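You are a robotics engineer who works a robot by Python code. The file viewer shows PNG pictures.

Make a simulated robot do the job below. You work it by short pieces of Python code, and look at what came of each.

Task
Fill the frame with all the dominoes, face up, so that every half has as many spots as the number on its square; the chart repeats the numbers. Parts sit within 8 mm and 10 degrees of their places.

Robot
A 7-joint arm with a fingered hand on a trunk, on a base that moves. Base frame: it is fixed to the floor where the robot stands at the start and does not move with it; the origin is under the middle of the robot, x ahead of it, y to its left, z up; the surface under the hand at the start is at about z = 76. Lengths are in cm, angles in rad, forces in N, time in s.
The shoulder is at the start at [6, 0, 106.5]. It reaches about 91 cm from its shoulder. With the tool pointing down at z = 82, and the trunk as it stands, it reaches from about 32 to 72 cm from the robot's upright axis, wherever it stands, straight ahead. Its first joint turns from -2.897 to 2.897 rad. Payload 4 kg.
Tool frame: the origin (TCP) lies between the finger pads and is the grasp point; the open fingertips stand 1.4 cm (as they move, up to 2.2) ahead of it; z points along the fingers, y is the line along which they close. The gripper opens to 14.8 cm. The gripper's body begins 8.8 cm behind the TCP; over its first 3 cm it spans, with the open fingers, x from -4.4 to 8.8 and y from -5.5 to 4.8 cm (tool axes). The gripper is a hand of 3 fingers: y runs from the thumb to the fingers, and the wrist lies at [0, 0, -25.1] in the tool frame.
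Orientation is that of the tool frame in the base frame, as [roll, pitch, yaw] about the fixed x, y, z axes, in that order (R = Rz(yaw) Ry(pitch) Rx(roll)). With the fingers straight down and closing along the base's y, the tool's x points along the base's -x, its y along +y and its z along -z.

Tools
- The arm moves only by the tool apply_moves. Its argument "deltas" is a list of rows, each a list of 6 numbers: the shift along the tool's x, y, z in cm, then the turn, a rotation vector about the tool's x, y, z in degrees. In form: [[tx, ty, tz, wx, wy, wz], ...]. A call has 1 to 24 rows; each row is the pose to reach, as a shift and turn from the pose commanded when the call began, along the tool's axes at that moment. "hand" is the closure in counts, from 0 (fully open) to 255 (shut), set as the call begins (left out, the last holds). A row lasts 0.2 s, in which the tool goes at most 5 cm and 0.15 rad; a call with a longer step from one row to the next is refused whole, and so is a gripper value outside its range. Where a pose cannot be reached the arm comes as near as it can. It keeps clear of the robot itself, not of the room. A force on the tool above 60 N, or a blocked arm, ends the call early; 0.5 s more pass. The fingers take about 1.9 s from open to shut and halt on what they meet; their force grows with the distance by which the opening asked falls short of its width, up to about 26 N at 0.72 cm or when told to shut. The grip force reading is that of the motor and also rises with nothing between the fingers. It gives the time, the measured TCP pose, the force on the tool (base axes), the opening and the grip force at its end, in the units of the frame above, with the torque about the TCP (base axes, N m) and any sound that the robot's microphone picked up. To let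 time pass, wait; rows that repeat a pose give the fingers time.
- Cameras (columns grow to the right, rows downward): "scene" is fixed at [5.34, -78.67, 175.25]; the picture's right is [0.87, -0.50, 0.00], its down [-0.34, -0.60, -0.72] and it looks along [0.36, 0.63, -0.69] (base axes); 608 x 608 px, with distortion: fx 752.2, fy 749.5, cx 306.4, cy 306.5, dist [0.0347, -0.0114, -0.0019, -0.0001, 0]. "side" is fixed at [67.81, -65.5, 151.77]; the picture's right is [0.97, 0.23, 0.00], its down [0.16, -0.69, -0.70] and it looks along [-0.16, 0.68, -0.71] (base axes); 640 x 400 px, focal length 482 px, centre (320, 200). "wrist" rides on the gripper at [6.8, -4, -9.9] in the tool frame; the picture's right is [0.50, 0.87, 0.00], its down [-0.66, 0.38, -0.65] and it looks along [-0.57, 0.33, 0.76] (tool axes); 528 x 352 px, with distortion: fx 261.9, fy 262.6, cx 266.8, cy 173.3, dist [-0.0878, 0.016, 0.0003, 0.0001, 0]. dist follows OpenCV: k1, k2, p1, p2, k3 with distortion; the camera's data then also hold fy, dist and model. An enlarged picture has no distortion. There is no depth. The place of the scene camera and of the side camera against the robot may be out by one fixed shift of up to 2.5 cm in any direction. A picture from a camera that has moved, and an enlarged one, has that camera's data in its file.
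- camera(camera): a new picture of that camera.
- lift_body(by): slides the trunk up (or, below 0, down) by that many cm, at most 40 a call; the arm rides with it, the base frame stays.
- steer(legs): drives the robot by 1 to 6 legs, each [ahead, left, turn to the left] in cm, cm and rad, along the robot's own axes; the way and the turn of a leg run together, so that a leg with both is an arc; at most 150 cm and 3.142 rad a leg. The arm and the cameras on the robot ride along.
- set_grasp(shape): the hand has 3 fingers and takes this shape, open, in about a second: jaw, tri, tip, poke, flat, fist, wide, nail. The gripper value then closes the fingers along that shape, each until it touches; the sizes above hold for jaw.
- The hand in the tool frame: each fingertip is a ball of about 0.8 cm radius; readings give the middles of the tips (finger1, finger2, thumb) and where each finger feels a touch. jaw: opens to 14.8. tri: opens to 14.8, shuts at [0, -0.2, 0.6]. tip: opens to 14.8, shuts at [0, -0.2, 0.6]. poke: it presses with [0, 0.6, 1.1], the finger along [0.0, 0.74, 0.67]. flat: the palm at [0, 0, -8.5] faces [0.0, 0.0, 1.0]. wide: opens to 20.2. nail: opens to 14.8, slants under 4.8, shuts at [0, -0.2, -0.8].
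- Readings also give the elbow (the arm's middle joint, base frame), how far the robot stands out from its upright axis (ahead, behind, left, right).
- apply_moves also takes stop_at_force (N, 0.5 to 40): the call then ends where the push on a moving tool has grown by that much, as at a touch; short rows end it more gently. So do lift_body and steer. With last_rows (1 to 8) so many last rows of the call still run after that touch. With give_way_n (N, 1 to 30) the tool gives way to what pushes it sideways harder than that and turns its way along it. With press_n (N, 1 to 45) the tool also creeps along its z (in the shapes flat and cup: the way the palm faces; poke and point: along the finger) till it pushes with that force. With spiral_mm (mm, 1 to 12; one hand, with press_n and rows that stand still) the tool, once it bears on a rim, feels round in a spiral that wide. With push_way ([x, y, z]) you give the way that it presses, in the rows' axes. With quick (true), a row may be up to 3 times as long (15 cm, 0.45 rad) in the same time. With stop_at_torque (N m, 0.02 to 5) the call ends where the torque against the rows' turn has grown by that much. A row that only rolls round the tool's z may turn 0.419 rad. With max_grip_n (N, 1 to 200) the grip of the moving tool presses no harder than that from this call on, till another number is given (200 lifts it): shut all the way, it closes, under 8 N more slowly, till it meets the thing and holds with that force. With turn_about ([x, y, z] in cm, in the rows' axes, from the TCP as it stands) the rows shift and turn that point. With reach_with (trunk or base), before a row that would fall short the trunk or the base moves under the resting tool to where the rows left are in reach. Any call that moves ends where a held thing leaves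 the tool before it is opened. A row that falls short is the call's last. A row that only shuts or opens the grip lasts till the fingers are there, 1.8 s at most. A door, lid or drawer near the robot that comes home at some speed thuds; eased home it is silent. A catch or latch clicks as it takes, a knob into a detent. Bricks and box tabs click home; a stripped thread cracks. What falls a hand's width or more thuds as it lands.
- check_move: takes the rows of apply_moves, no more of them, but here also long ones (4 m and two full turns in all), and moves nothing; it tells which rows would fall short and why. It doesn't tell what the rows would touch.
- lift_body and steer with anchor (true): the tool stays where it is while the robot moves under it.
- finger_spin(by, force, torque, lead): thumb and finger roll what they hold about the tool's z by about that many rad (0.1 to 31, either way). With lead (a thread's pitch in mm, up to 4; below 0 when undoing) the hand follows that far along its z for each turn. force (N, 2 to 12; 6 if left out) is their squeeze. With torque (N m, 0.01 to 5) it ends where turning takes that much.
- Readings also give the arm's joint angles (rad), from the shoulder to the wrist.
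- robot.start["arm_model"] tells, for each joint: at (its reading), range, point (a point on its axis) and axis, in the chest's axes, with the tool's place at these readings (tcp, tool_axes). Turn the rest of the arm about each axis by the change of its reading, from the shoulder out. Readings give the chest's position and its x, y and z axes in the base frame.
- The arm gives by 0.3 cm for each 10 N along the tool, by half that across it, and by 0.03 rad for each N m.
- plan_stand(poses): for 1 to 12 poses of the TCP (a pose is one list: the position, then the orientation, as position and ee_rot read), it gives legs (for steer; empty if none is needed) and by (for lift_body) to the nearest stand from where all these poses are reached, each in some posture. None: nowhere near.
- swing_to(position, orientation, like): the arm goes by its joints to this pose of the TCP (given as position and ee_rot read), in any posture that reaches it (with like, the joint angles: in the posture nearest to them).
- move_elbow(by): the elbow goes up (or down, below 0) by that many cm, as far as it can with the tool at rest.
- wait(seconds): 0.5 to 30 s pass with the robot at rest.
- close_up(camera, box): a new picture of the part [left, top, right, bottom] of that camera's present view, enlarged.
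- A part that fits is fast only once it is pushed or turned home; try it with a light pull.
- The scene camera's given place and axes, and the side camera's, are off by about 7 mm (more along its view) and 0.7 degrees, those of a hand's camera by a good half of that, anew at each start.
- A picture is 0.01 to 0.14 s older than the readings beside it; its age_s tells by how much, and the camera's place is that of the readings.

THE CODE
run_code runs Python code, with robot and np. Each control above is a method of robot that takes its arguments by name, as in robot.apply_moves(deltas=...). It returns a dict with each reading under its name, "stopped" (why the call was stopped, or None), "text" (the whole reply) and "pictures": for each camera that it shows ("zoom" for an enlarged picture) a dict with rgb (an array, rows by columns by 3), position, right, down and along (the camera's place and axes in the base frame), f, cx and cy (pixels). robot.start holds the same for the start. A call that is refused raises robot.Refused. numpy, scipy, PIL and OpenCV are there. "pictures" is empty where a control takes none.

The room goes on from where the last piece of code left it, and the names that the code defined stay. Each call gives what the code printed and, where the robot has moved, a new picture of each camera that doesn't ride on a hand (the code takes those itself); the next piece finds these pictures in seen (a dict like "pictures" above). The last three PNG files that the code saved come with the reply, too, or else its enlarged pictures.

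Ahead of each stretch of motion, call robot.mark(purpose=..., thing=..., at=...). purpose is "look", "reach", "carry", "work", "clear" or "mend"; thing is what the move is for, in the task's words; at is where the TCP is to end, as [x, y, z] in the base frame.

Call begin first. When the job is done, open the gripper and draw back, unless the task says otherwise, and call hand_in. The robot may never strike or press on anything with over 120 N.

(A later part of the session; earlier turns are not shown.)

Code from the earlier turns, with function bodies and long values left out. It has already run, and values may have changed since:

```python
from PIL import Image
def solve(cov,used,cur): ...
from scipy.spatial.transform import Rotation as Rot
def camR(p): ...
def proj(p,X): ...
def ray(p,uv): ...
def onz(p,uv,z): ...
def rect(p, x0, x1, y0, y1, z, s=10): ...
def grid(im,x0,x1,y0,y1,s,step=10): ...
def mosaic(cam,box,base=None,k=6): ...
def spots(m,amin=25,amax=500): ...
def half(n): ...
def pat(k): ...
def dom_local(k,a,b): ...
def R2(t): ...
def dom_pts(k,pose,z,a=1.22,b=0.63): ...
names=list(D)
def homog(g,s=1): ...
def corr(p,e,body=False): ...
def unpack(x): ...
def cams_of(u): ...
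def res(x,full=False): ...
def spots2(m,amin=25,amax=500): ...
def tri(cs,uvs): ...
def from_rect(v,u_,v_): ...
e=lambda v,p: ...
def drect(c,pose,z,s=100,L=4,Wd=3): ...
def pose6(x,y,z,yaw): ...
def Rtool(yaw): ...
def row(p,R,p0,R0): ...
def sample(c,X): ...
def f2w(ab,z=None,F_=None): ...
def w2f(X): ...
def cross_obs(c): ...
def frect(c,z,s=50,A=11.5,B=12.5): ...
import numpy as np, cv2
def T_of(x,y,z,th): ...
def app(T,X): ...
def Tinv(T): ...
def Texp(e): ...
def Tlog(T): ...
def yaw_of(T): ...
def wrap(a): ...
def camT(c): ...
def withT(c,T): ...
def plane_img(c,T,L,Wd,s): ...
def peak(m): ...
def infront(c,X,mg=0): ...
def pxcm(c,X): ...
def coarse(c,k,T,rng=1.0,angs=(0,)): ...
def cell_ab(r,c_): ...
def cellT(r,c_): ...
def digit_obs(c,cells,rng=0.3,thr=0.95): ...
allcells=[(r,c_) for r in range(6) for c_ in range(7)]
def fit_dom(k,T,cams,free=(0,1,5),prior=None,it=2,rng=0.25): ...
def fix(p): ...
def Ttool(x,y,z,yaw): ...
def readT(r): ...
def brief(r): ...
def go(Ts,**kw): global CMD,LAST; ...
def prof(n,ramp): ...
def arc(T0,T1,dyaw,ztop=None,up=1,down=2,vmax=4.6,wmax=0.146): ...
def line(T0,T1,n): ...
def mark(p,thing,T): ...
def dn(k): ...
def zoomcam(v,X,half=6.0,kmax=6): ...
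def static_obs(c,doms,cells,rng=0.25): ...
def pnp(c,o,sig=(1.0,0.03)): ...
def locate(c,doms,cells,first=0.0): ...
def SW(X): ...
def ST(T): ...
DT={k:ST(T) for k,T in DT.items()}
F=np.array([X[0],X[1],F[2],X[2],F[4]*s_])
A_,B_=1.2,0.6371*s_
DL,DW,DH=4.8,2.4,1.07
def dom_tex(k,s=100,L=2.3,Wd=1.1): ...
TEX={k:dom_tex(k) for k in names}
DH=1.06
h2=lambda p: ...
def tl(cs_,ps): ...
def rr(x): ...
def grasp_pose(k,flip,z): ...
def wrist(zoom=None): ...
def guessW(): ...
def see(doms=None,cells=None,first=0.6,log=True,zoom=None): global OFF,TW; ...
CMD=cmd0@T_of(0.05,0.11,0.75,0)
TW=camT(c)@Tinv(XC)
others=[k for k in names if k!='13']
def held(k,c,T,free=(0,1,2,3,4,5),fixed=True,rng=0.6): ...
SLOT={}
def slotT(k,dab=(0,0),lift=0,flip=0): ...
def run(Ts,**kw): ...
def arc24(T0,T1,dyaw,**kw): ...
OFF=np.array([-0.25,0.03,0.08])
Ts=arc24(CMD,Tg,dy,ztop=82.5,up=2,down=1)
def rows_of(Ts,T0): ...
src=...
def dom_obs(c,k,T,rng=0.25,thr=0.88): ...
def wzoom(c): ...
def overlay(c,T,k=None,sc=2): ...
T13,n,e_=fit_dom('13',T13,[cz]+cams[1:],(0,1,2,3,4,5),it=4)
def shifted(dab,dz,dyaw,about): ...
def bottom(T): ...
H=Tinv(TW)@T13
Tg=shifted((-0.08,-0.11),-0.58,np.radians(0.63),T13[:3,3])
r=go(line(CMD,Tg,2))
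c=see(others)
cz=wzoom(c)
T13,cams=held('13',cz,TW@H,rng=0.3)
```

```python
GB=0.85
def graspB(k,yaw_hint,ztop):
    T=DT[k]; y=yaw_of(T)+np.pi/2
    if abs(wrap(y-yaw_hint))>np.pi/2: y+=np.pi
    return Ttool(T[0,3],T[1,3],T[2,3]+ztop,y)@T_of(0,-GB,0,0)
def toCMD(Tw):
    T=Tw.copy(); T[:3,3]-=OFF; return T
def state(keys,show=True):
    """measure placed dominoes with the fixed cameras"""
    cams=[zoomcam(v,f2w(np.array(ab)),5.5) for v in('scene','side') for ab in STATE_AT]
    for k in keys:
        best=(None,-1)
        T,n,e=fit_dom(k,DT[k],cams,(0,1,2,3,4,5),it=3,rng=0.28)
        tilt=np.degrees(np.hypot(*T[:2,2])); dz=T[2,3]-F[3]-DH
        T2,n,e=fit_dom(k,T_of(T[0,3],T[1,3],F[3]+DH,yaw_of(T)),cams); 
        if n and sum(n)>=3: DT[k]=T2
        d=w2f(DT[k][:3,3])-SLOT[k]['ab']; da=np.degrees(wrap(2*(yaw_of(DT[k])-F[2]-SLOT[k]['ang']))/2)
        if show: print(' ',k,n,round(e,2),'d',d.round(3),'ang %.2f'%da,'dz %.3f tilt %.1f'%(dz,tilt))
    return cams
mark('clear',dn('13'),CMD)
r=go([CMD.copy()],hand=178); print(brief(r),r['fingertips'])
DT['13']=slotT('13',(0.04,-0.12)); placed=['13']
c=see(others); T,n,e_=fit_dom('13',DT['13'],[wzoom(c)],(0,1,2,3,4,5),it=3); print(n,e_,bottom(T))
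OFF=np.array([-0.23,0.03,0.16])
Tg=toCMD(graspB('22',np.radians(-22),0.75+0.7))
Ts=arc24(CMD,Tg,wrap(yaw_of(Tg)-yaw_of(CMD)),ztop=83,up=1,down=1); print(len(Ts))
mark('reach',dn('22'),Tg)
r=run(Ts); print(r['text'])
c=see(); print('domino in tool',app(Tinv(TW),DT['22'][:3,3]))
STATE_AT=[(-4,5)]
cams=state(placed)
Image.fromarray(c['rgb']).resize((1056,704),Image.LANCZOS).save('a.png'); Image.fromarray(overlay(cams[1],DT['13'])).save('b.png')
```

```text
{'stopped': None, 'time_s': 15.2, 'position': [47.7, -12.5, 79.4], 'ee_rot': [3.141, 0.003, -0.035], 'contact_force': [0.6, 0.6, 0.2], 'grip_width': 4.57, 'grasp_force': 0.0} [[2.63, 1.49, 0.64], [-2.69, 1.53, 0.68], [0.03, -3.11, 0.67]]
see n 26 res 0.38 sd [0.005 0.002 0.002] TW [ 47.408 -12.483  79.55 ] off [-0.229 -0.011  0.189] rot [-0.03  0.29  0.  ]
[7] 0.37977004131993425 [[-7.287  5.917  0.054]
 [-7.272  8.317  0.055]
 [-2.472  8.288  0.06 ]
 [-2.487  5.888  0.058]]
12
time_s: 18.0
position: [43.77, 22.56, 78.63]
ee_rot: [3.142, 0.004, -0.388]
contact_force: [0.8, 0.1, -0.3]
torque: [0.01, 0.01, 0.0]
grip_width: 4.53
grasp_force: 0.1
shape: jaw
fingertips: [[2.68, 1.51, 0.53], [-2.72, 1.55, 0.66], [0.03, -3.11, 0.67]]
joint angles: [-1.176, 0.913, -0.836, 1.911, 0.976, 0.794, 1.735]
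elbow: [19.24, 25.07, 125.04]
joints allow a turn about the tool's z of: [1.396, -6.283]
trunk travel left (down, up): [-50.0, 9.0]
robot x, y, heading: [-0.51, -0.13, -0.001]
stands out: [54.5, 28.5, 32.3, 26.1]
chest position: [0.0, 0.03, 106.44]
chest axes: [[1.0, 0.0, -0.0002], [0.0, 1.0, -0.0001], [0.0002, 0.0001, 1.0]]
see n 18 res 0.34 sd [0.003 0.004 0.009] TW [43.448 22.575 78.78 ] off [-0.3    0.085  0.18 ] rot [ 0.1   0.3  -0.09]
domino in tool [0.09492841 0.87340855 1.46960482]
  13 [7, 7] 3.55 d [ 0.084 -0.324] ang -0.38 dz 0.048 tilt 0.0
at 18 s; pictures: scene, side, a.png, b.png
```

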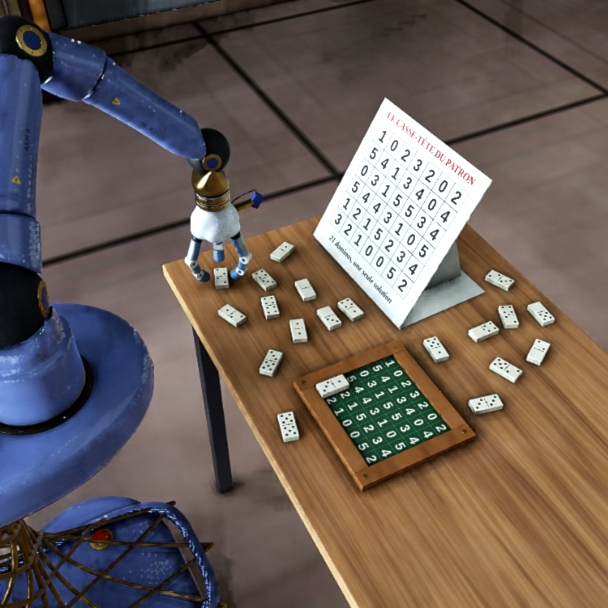

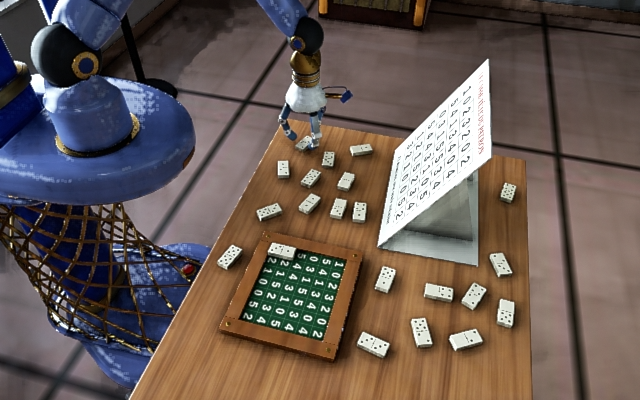

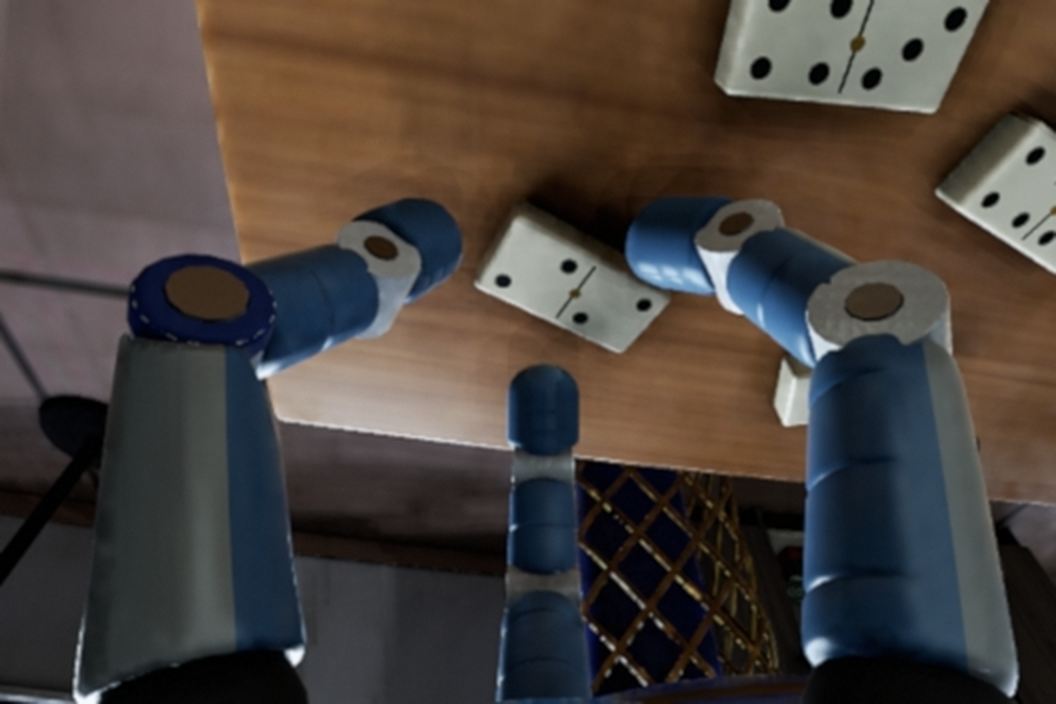

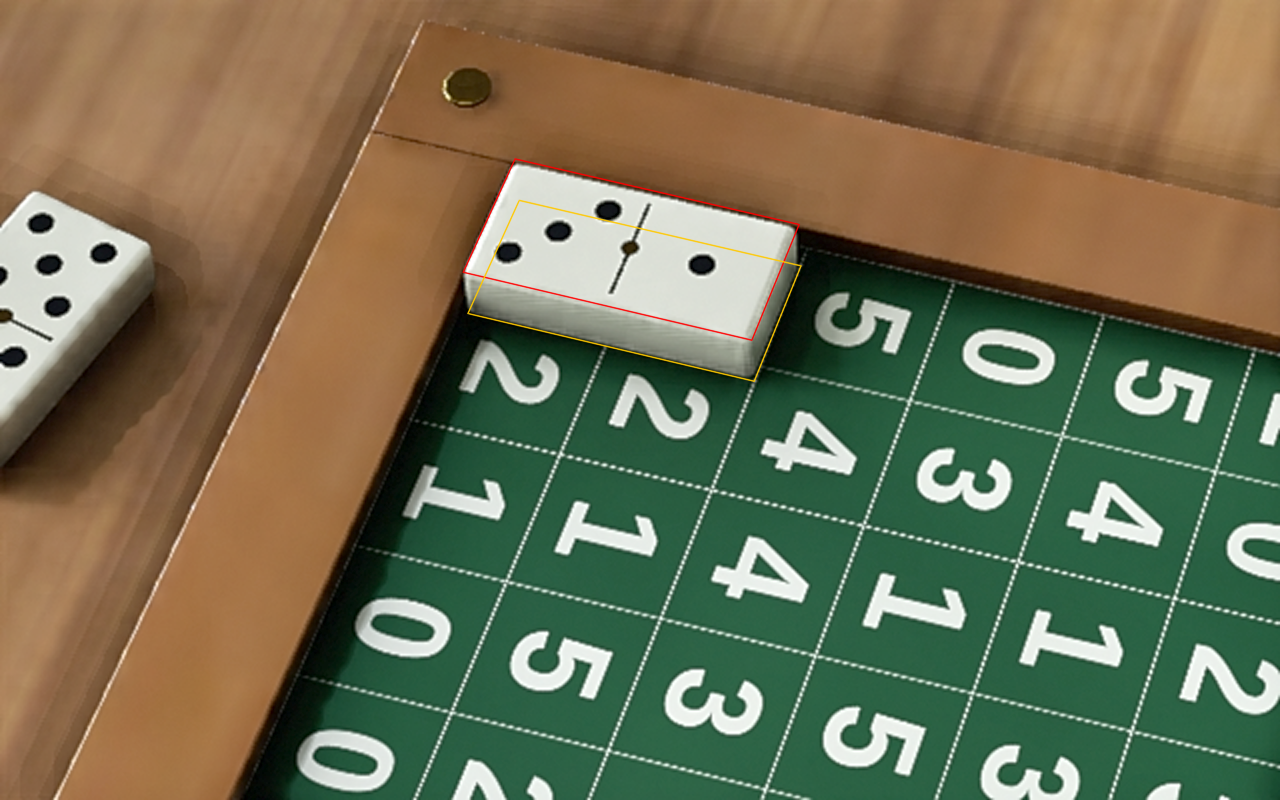

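```python
DH=1.108
STATE_AT=[(-4,5)]; T,n,e_=fit_dom('13',DT['13'],cams,(0,1,2,5)); DT['13']=T; print(n,e_,T[2,3]-F[3])
def descend_to_grip(k,ztop,gy):
    Hd=Tinv(TW)@DT[k]; d=Hd[:3,3]
    dyaw=wrap(4*(yaw_of(DT[k])-yaw_of(TW)))/4
    Tg=CMD@T_of(d[0],d[1]-gy,0,0); Tg[2,3]-=TW[2,3]-DT[k][2,3]-ztop
    Tg[:3,:3]=Rot.from_rotvec([0,0,dyaw]).as_matrix()@Tg[:3,:3]
    return Tg
Tg=descend_to_grip('22',0.75,GB)
mark('reach',dn('22'),Tg)
r=go(line(CMD,Tg,2)); c=see(); print('domino in tool',app(Tinv(TW),DT['22'][:3,3]))
r=go([CMD.copy()],hand=255,max_grip_n=3); print(brief(r),r['fingertips'],r.get('touch'))
others=[k for k in names if k!='22']
c=see(others); cz=wzoom(c); Th,cams=held('22',cz,DT['22'],rng=0.4)
Image.fromarray(overlay(cz,Th)).save('a.png'); Image.fromarray(overlay(cams[1],Th)).save('b.png')
```

```text
[7, 7] 0.5340660707171764 1.107548684956953
see n 16 res 0.39 sd [0.004 0.005 0.01 ] TW [43.603 22.545 78.09 ] off [-0.224  0.113  0.21 ] rot [ 0.25  0.2  -0.16]
domino in tool [-0.06439914  0.90758646  0.77780794]
{'stopped': None, 'time_s': 19.9, 'position': [43.76, 22.38, 77.94], 'ee_rot': [-3.14, 0.004, -0.388], 'contact_force': [1.1, 0.0, 0.2], 'grip_width': 2.53, 'grasp_force': 2.6} [[1.74, 1.01, 0.63], [-1.83, 1.05, 0.57], [0.01, -2.2, 0.54]] [[1.05, 1.03, 0.73], [-1.25, 0.97, 0.8], [0.0, -1.56, 0.84]]
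see n 10 res 0.3 sd [0.008 0.022 0.03 ] TW [43.564 22.46  78.05 ] off [-0.263  0.027  0.17 ] rot [ 0.19  0.24 -0.13]
held 22 [4, 4, 3] 1.35 W [43.181 21.737 77.315] yaw 67.09 tilt [-0.01  0.  ] | in tool [-0.078  0.815  0.734] -89.25
at 20 s; pictures: scene, side, a.png, b.png
```

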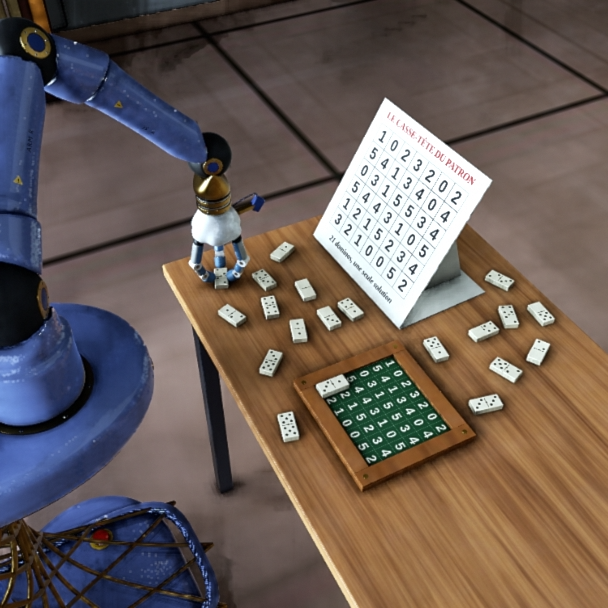

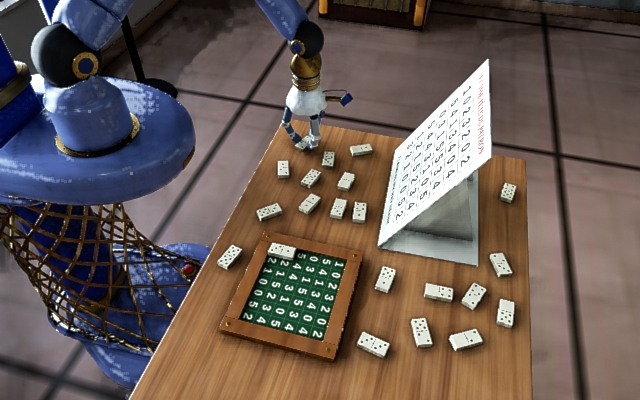

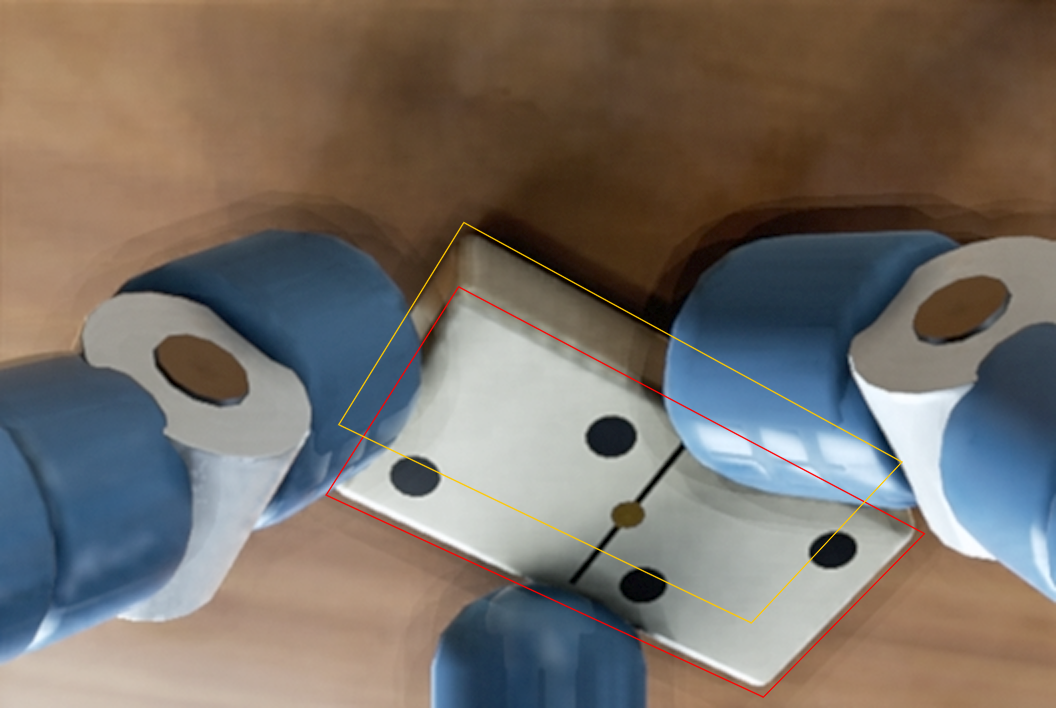

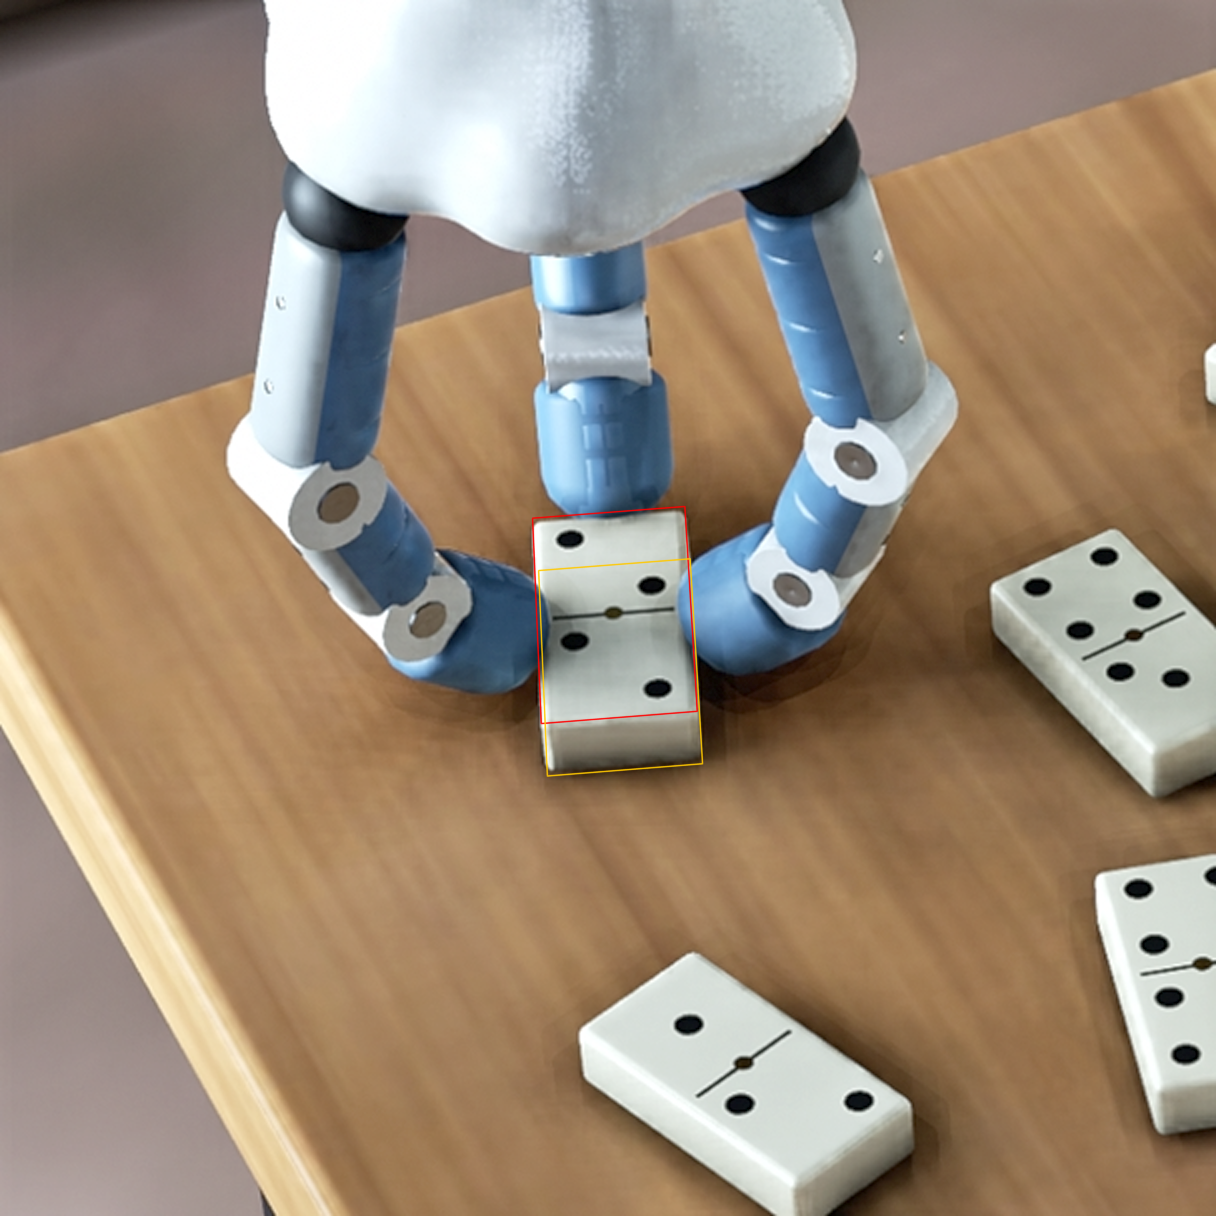

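```python
ZF=F[3]+DH   # top of seated dominoes
TIPZ=1.42
def free_cells(): 
    cov={c_ for k in placed for c_ in SLOT[k]['cells']}
    return [rc for rc in allcells if rc not in cov]
def place_pose(k,H,dab,clear,yaw_hint):
    """tool pose (world) that has the held domino over its slot, the tips 'clear' above the seated dominoes"""
    opts=[slotT(k,dab,0,f)@Tinv(H) for f in((0,1) if k[0]==k[1] else (0,))]
    T=min(opts,key=lambda T:abs(wrap(yaw_of(T)-yaw_hint)))
    yaw=yaw_of(T); Tt=Ttool(0,0,ZF+TIPZ+clear,yaw); X=f2w(SLOT[k]['ab']+np.array(dab))
    Tt[:2,3]=X[:2]-(Tt[:3,:3]@H[:3,3])[:2]
    return Tt
def look_held(k,H,zoomfixed=True,rng=0.4):
    c=see([q for q in names if q!=k],free_cells()); cz=wzoom(c)
    Th,cams=held(k,cz,TW@H,fixed=zoomfixed,rng=rng)
    d=w2f(app(Th,[0,0,-DH]))-SLOT[k]['ab']
    print('  slot d',d.round(3),'ang %.2f'%np.degrees(wrap(2*(yaw_of(Th)-F[2]-SLOT[k]['ang']))/2),'bottom z',bottom(Th)[:,2],'tips clear %.3f'%(TW[2,3]-TIPZ-ZF))
    return Th,c,cams
H=Tinv(TW)@Th
OFF=np.array([-0.24,0.04,0.18])
Tg=toCMD(place_pose('22',H,(0.15,-0.6),0.3,np.radians(88)))
Ts=arc24(CMD,Tg,wrap(yaw_of(Tg)-yaw_of(CMD)),ztop=82.5,up=1,down=1); print(len(Ts))
mark('carry',dn('22'),Tg)
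r=run(Ts); print(brief(r),r['fingertips'],r.get('touch'),r['joint angles'])
Th,c,cams=look_held('22',H)
Image.fromarray(overlay(cams[0],Th)).save('a.png'); Image.fromarray(overlay(cams[2],Th)).save('b.png')
```

```text
17
STOPPED time_s: 20.9
position: [43.83, 22.36, 79.24]
ee_rot: [-3.139, 0.002, -0.368]
contact_force: [0.4, 0.7, 0.2]
torque: [0.0, -0.01, 0.02]
grip_width: 2.38
grasp_force: 3.3
shape: jaw
fingertips: [[1.54, 0.81, 0.5], [-1.63, 0.9, 0.48], [0.07, -1.81, 0.5]]
touch: [[1.08, 1.06, 1.41], [-1.31, 1.21, 1.43], -]
joint angles: [-1.183, 0.909, -0.859, 1.913, 0.976, 0.81, 1.71]
elbow: [18.85, 24.83, 125.38]
joints allow a turn about the tool's z of: [1.396, -6.283]
trunk travel left (down, up): [-50.0, 9.0]
robot x, y, heading: [-0.51, -0.13, -0.001]
stands out: [54.6, 28.5, 32.3, 26.1]
chest position: [-0.02, 0.01, 106.45]
chest axes: [[1.0, 0.0, 0.0001], [0.0, 1.0, 0.0001], [-0.0001, -0.0001, 1.0]]
stopped in row 3: the held thing left the tool; the commanded pose is now the measured one
{'stopped': 'stopped in row 3: the held thing left the tool; the commanded pose is now the measured one', 'time_s': 20.9, 'position': [43.83, 22.36, 79.24], 'ee_rot': [-3.139, 0.002, -0.368], 'contact_force': [0.4, 0.7, 0.2], 'grip_width': 2.38, 'grasp_force': 3.3} [[1.54, 0.81, 0.5], [-1.63, 0.9, 0.48], [0.07, -1.81, 0.5]] [[1.08, 1.06, 1.41], [-1.31, 1.21, 1.43], None] [-1.183, 0.909, -0.859, 1.913, 0.976, 0.81, 1.71]
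see n 17 res 0.41 sd [0.008 0.025 0.042] TW [43.652 22.355 79.47 ] off [-0.178 -0.005  0.23 ] rot [ 0.09  0.15 -0.01]
held 22 0 0 W [43.668 21.755 78.734] yaw 62.15 tilt [-0.05 -0.09] | in tool [0.235 0.556 0.733] -83.25
  slot d [-5.056 35.603] ang 64.57 bottom z [0.223 0.223 0.215 0.215] tips clear -0.465
at 23 s; pictures: scene, side, a.png, b.png
```

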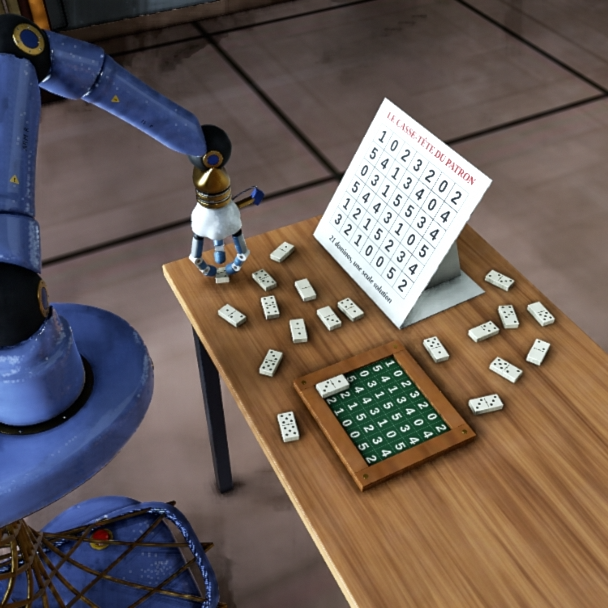

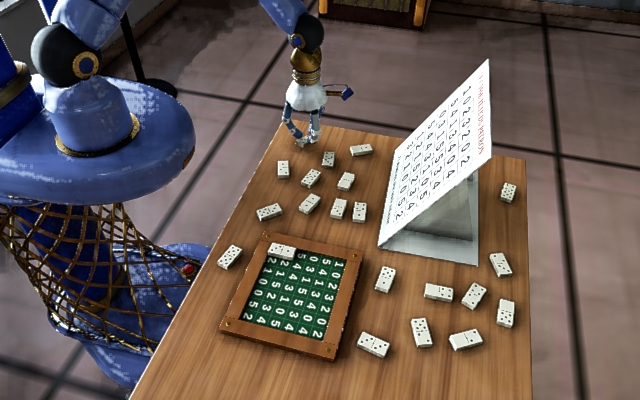

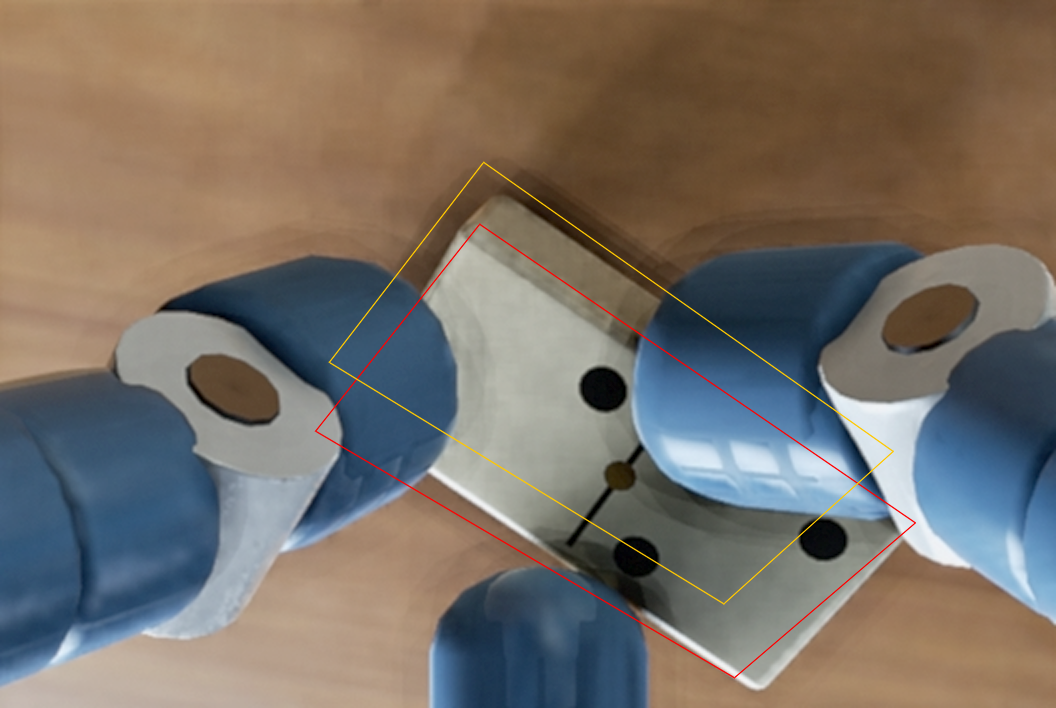

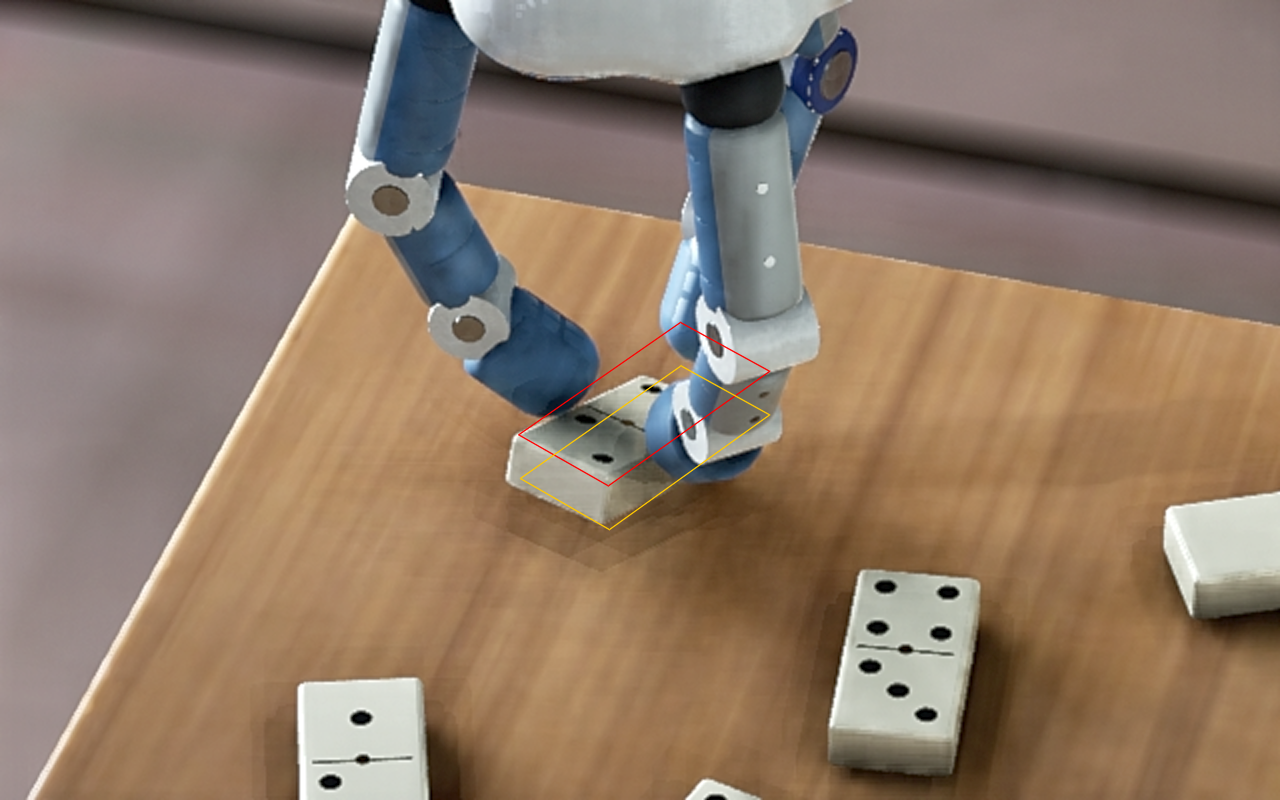

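```python
Tg=CMD.copy(); Tg[2,3]-=0.65
mark('mend',dn('22'),Tg)
r=go(line(CMD,Tg,2)); print(brief(r),r['fingertips'],r.get('touch'))
c=see(others,log=False); cz=wzoom(c); T0_=DT['22']; Th,cams=held('22',cz,T0_,rng=0.6)
Image.fromarray(overlay(cz,Th)).save('a.png')
r=go([CMD.copy()],hand=178); print(brief(r))
Tg=CMD.copy(); Tg[2,3]+=3.2
mark('mend',dn('22'),Tg)
r=go(line(CMD,Tg,3))
r=robot.set_grasp(shape='nail'); print(r['text'])
r=go([CMD.copy()],hand=178); print(r['text'])
c=see(others,log=False)
cams=[zoomcam(v,TW[:3,3]-[0,0,1],4) for v in('scene','side')]
T,sc_=coarse(c,'22',DT['22'],0.8,np.radians([-6,-3,0,3,6])); T,n,e_=fit_dom('22',T,[c]+cams); print(n,e_,T[:3,3],np.degrees(yaw_of(T))); DT['22']=T
Image.fromarray(c['rgb']).resize((1056,704),Image.LANCZOS).save('b.png'); Image.fromarray(overlay(cams[0],T)).save('c.png')
```

```text
{'stopped': None, 'time_s': 24.5, 'position': [43.92, 22.43, 78.64], 'ee_rot': [-3.139, 0.003, -0.369], 'contact_force': [-0.7, 0.5, -0.9], 'grip_width': 2.37, 'grasp_force': 3.2} [[1.54, 0.81, 0.5], [-1.58, 0.76, 0.41], [0.07, -1.81, 0.5]] [[1.06, 1.07, 1.41], [-1.15, 1.26, 1.39], None]
see n 16 res 0.32 sd [0.008 0.017 0.024] TW [43.642 22.425 78.78 ] off [-0.188  0.065  0.19 ] rot [ 0.04  0.08 -0.02]
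held 22 [1] 0.0 W [43.134 21.656 77.342] yaw 64.6 tilt [-0.38 -3.3 ] | in tool [-0.191  0.904  1.436] -85.72
{'stopped': None, 'time_s': 28.4, 'position': [43.92, 22.42, 78.65], 'ee_rot': [-3.139, 0.002, -0.368], 'contact_force': [0.6, 0.1, -0.3], 'grip_width': 4.39, 'grasp_force': 0.0}
time_s: 30.3
position: [43.82, 22.24, 81.84]
ee_rot: [-3.139, 0.002, -0.368]
contact_force: [-0.6, -1.0, 0.7]
torque: [0.0, 0.0, -0.02]
grip_width: 14.26
grasp_force: 0.1
shape: nail
fingertips: [[7.07, 3.99, 0.69], [-6.98, 3.96, 0.77], [0.02, -8.08, 0.56]]
joint angles: [-1.213, 0.857, -0.902, 1.918, 0.92, 0.846, 1.745]
elbow: [17.99, 23.99, 126.82]
trunk travel left (down, up): [-50.0, 9.0]
robot x, y, heading: [-0.51, -0.13, -0.001]
stands out: [54.6, 28.5, 31.8, 26.1]
chest position: [0.0, 0.04, 106.45]
chest axes: [[1.0, 0.0, -0.0001], [0.0, 1.0, -0.0002], [0.0001, 0.0002, 1.0]]
time_s: 33.0
position: [43.82, 22.24, 81.84]
ee_rot: [-3.139, 0.002, -0.368]
contact_force: [-0.1, 0.1, 0.0]
mean force: [0.06, 0.06, 0.0]
torque: [-0.01, -0.01, -0.03]
grip_width: 4.59
grasp_force: 0.0
shape: nail
fingertips: [[2.49, 1.43, -0.87], [-2.5, 1.45, -1.0], [0.06, -3.11, -0.75]]
joint angles: [-1.213, 0.857, -0.902, 1.918, 0.92, 0.846, 1.745]
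elbow: [17.99, 23.99, 126.82]
joints allow a turn about the tool's z of: [1.396, -6.283]
trunk travel left (down, up): [-50.0, 9.0]
robot x, y, heading: [-0.51, -0.13, -0.001]
stands out: [54.6, 28.5, 31.8, 26.1]
chest position: [0.0, 0.04, 106.45]
chest axes: [[1.0, 0.0, -0.0001], [0.0, 1.0, -0.0002], [0.0001, 0.0002, 1.0]]
see n 18 res 0.24 sd [0.006 0.018 0.022] TW [43.576 22.28  81.996] off [-0.254 -0.08   0.206] rot [ 0.08 -0.    0.02]
[7, 7, 7] 0.9401662003596294 [43.27319029 21.69533469 77.30983364] 69.52132318219567
at 33 s; pictures: scene, side, a.png, b.png, c.png
```

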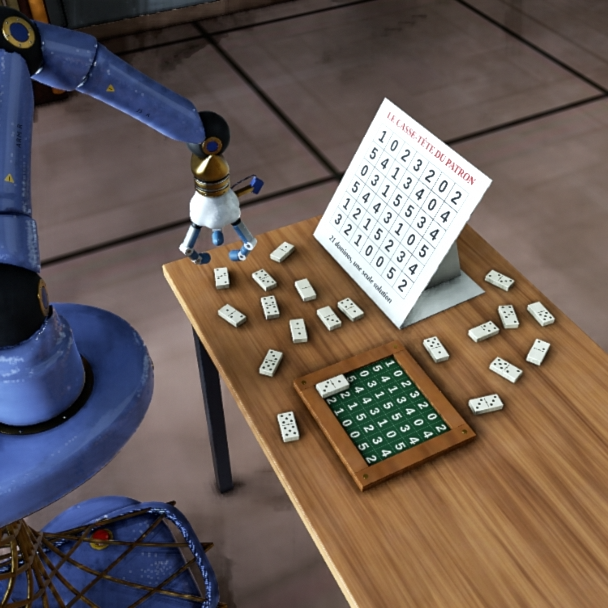

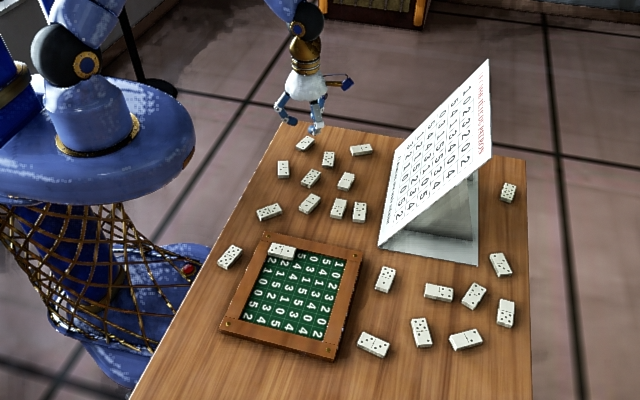

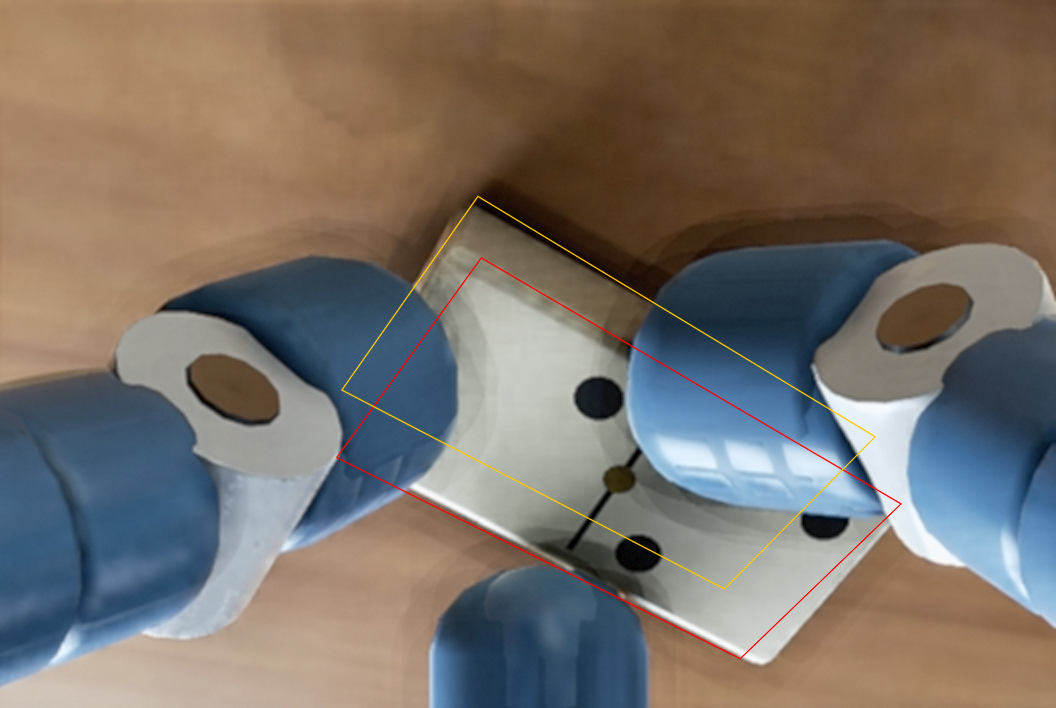

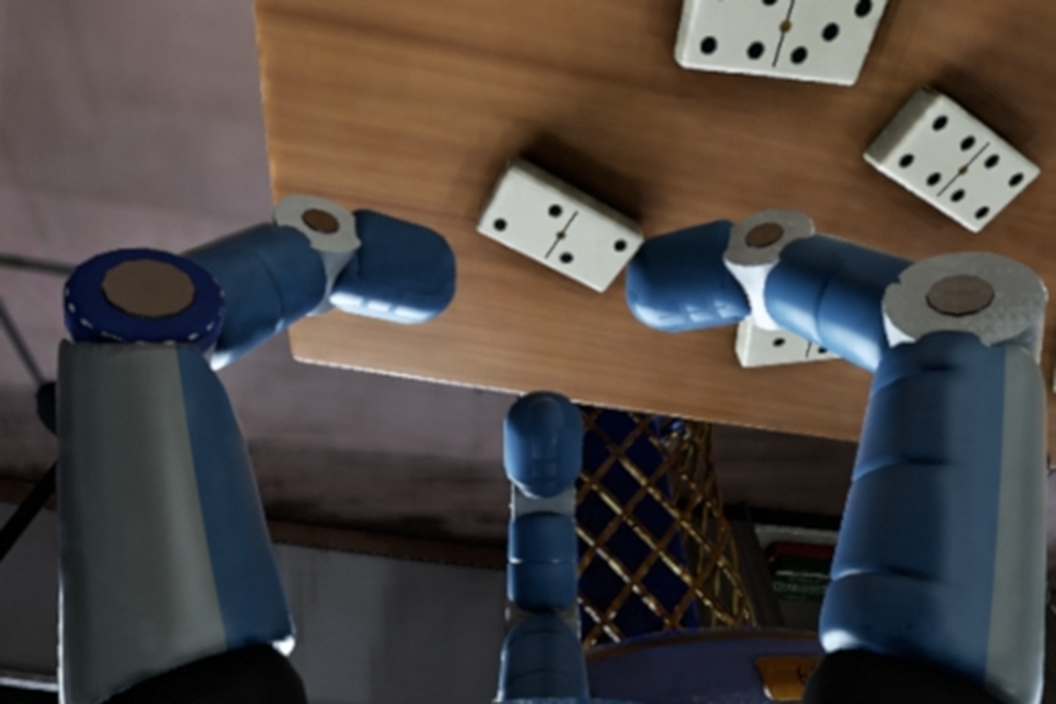

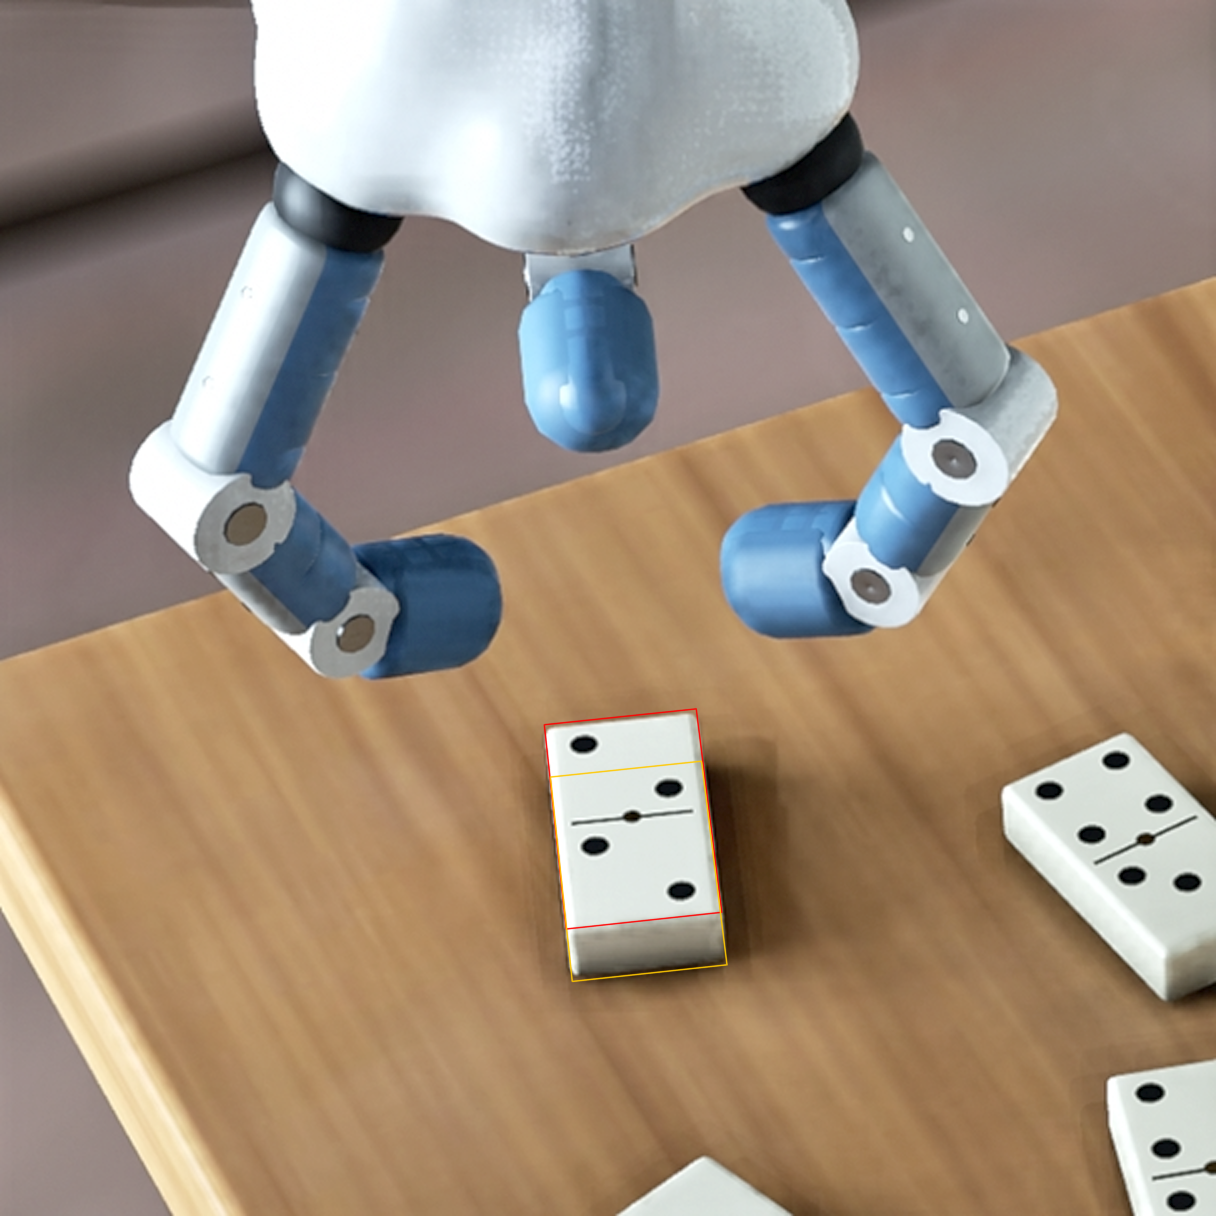

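```python
X,e=tri([c,cams[0]],[h2((764,234)),h2((869,585))]); X=app(Tinv(TW),X); print(X,e,'radial',X[0]*.866+X[1]*.5)
X2=app(Tinv(TW),onz(cams[0],h2((355,632)),TW[2,3]-X[2])); print(X2,-X2[0]*.866+X2[1]*.5)
# thumb cap: lateral offset 0.84
d=Tinv(TW)[:3,:3]@ray(c,h2((319,221))); o=app(Tinv(TW),c['position']); print('thumb cap',o+d*(0.84-o[0])/d[0])
for nm,z in(('a',cams[1]),('b',cams[0]),('c',c)):
    im=cv2.resize(z['rgb'],None,fx=2,fy=2,interpolation=cv2.INTER_CUBIC); im=im.copy()
    for ft in LAST['fingertips']:
        X=app(TW,ft); uv=proj(z,X)*2+0.5; cv2.circle(im,tuple(int(v) for v in uv),int(0.8*2*pxcm(z,X)),(255,0,0),1)
    Image.fromarray(im).save(nm+'.png')
```

```text
[ 4.16185135  2.27856104 -0.90673879] [np.float64(8.6), np.float64(10.6)] radial 4.743443787724516
[-3.8780685   2.15076096 -0.90571321] 4.4337877963989865
thumb cap [ 0.84       -5.20730383 -1.59120674]
at 33 s; pictures: a.png, b.png, c.png
```

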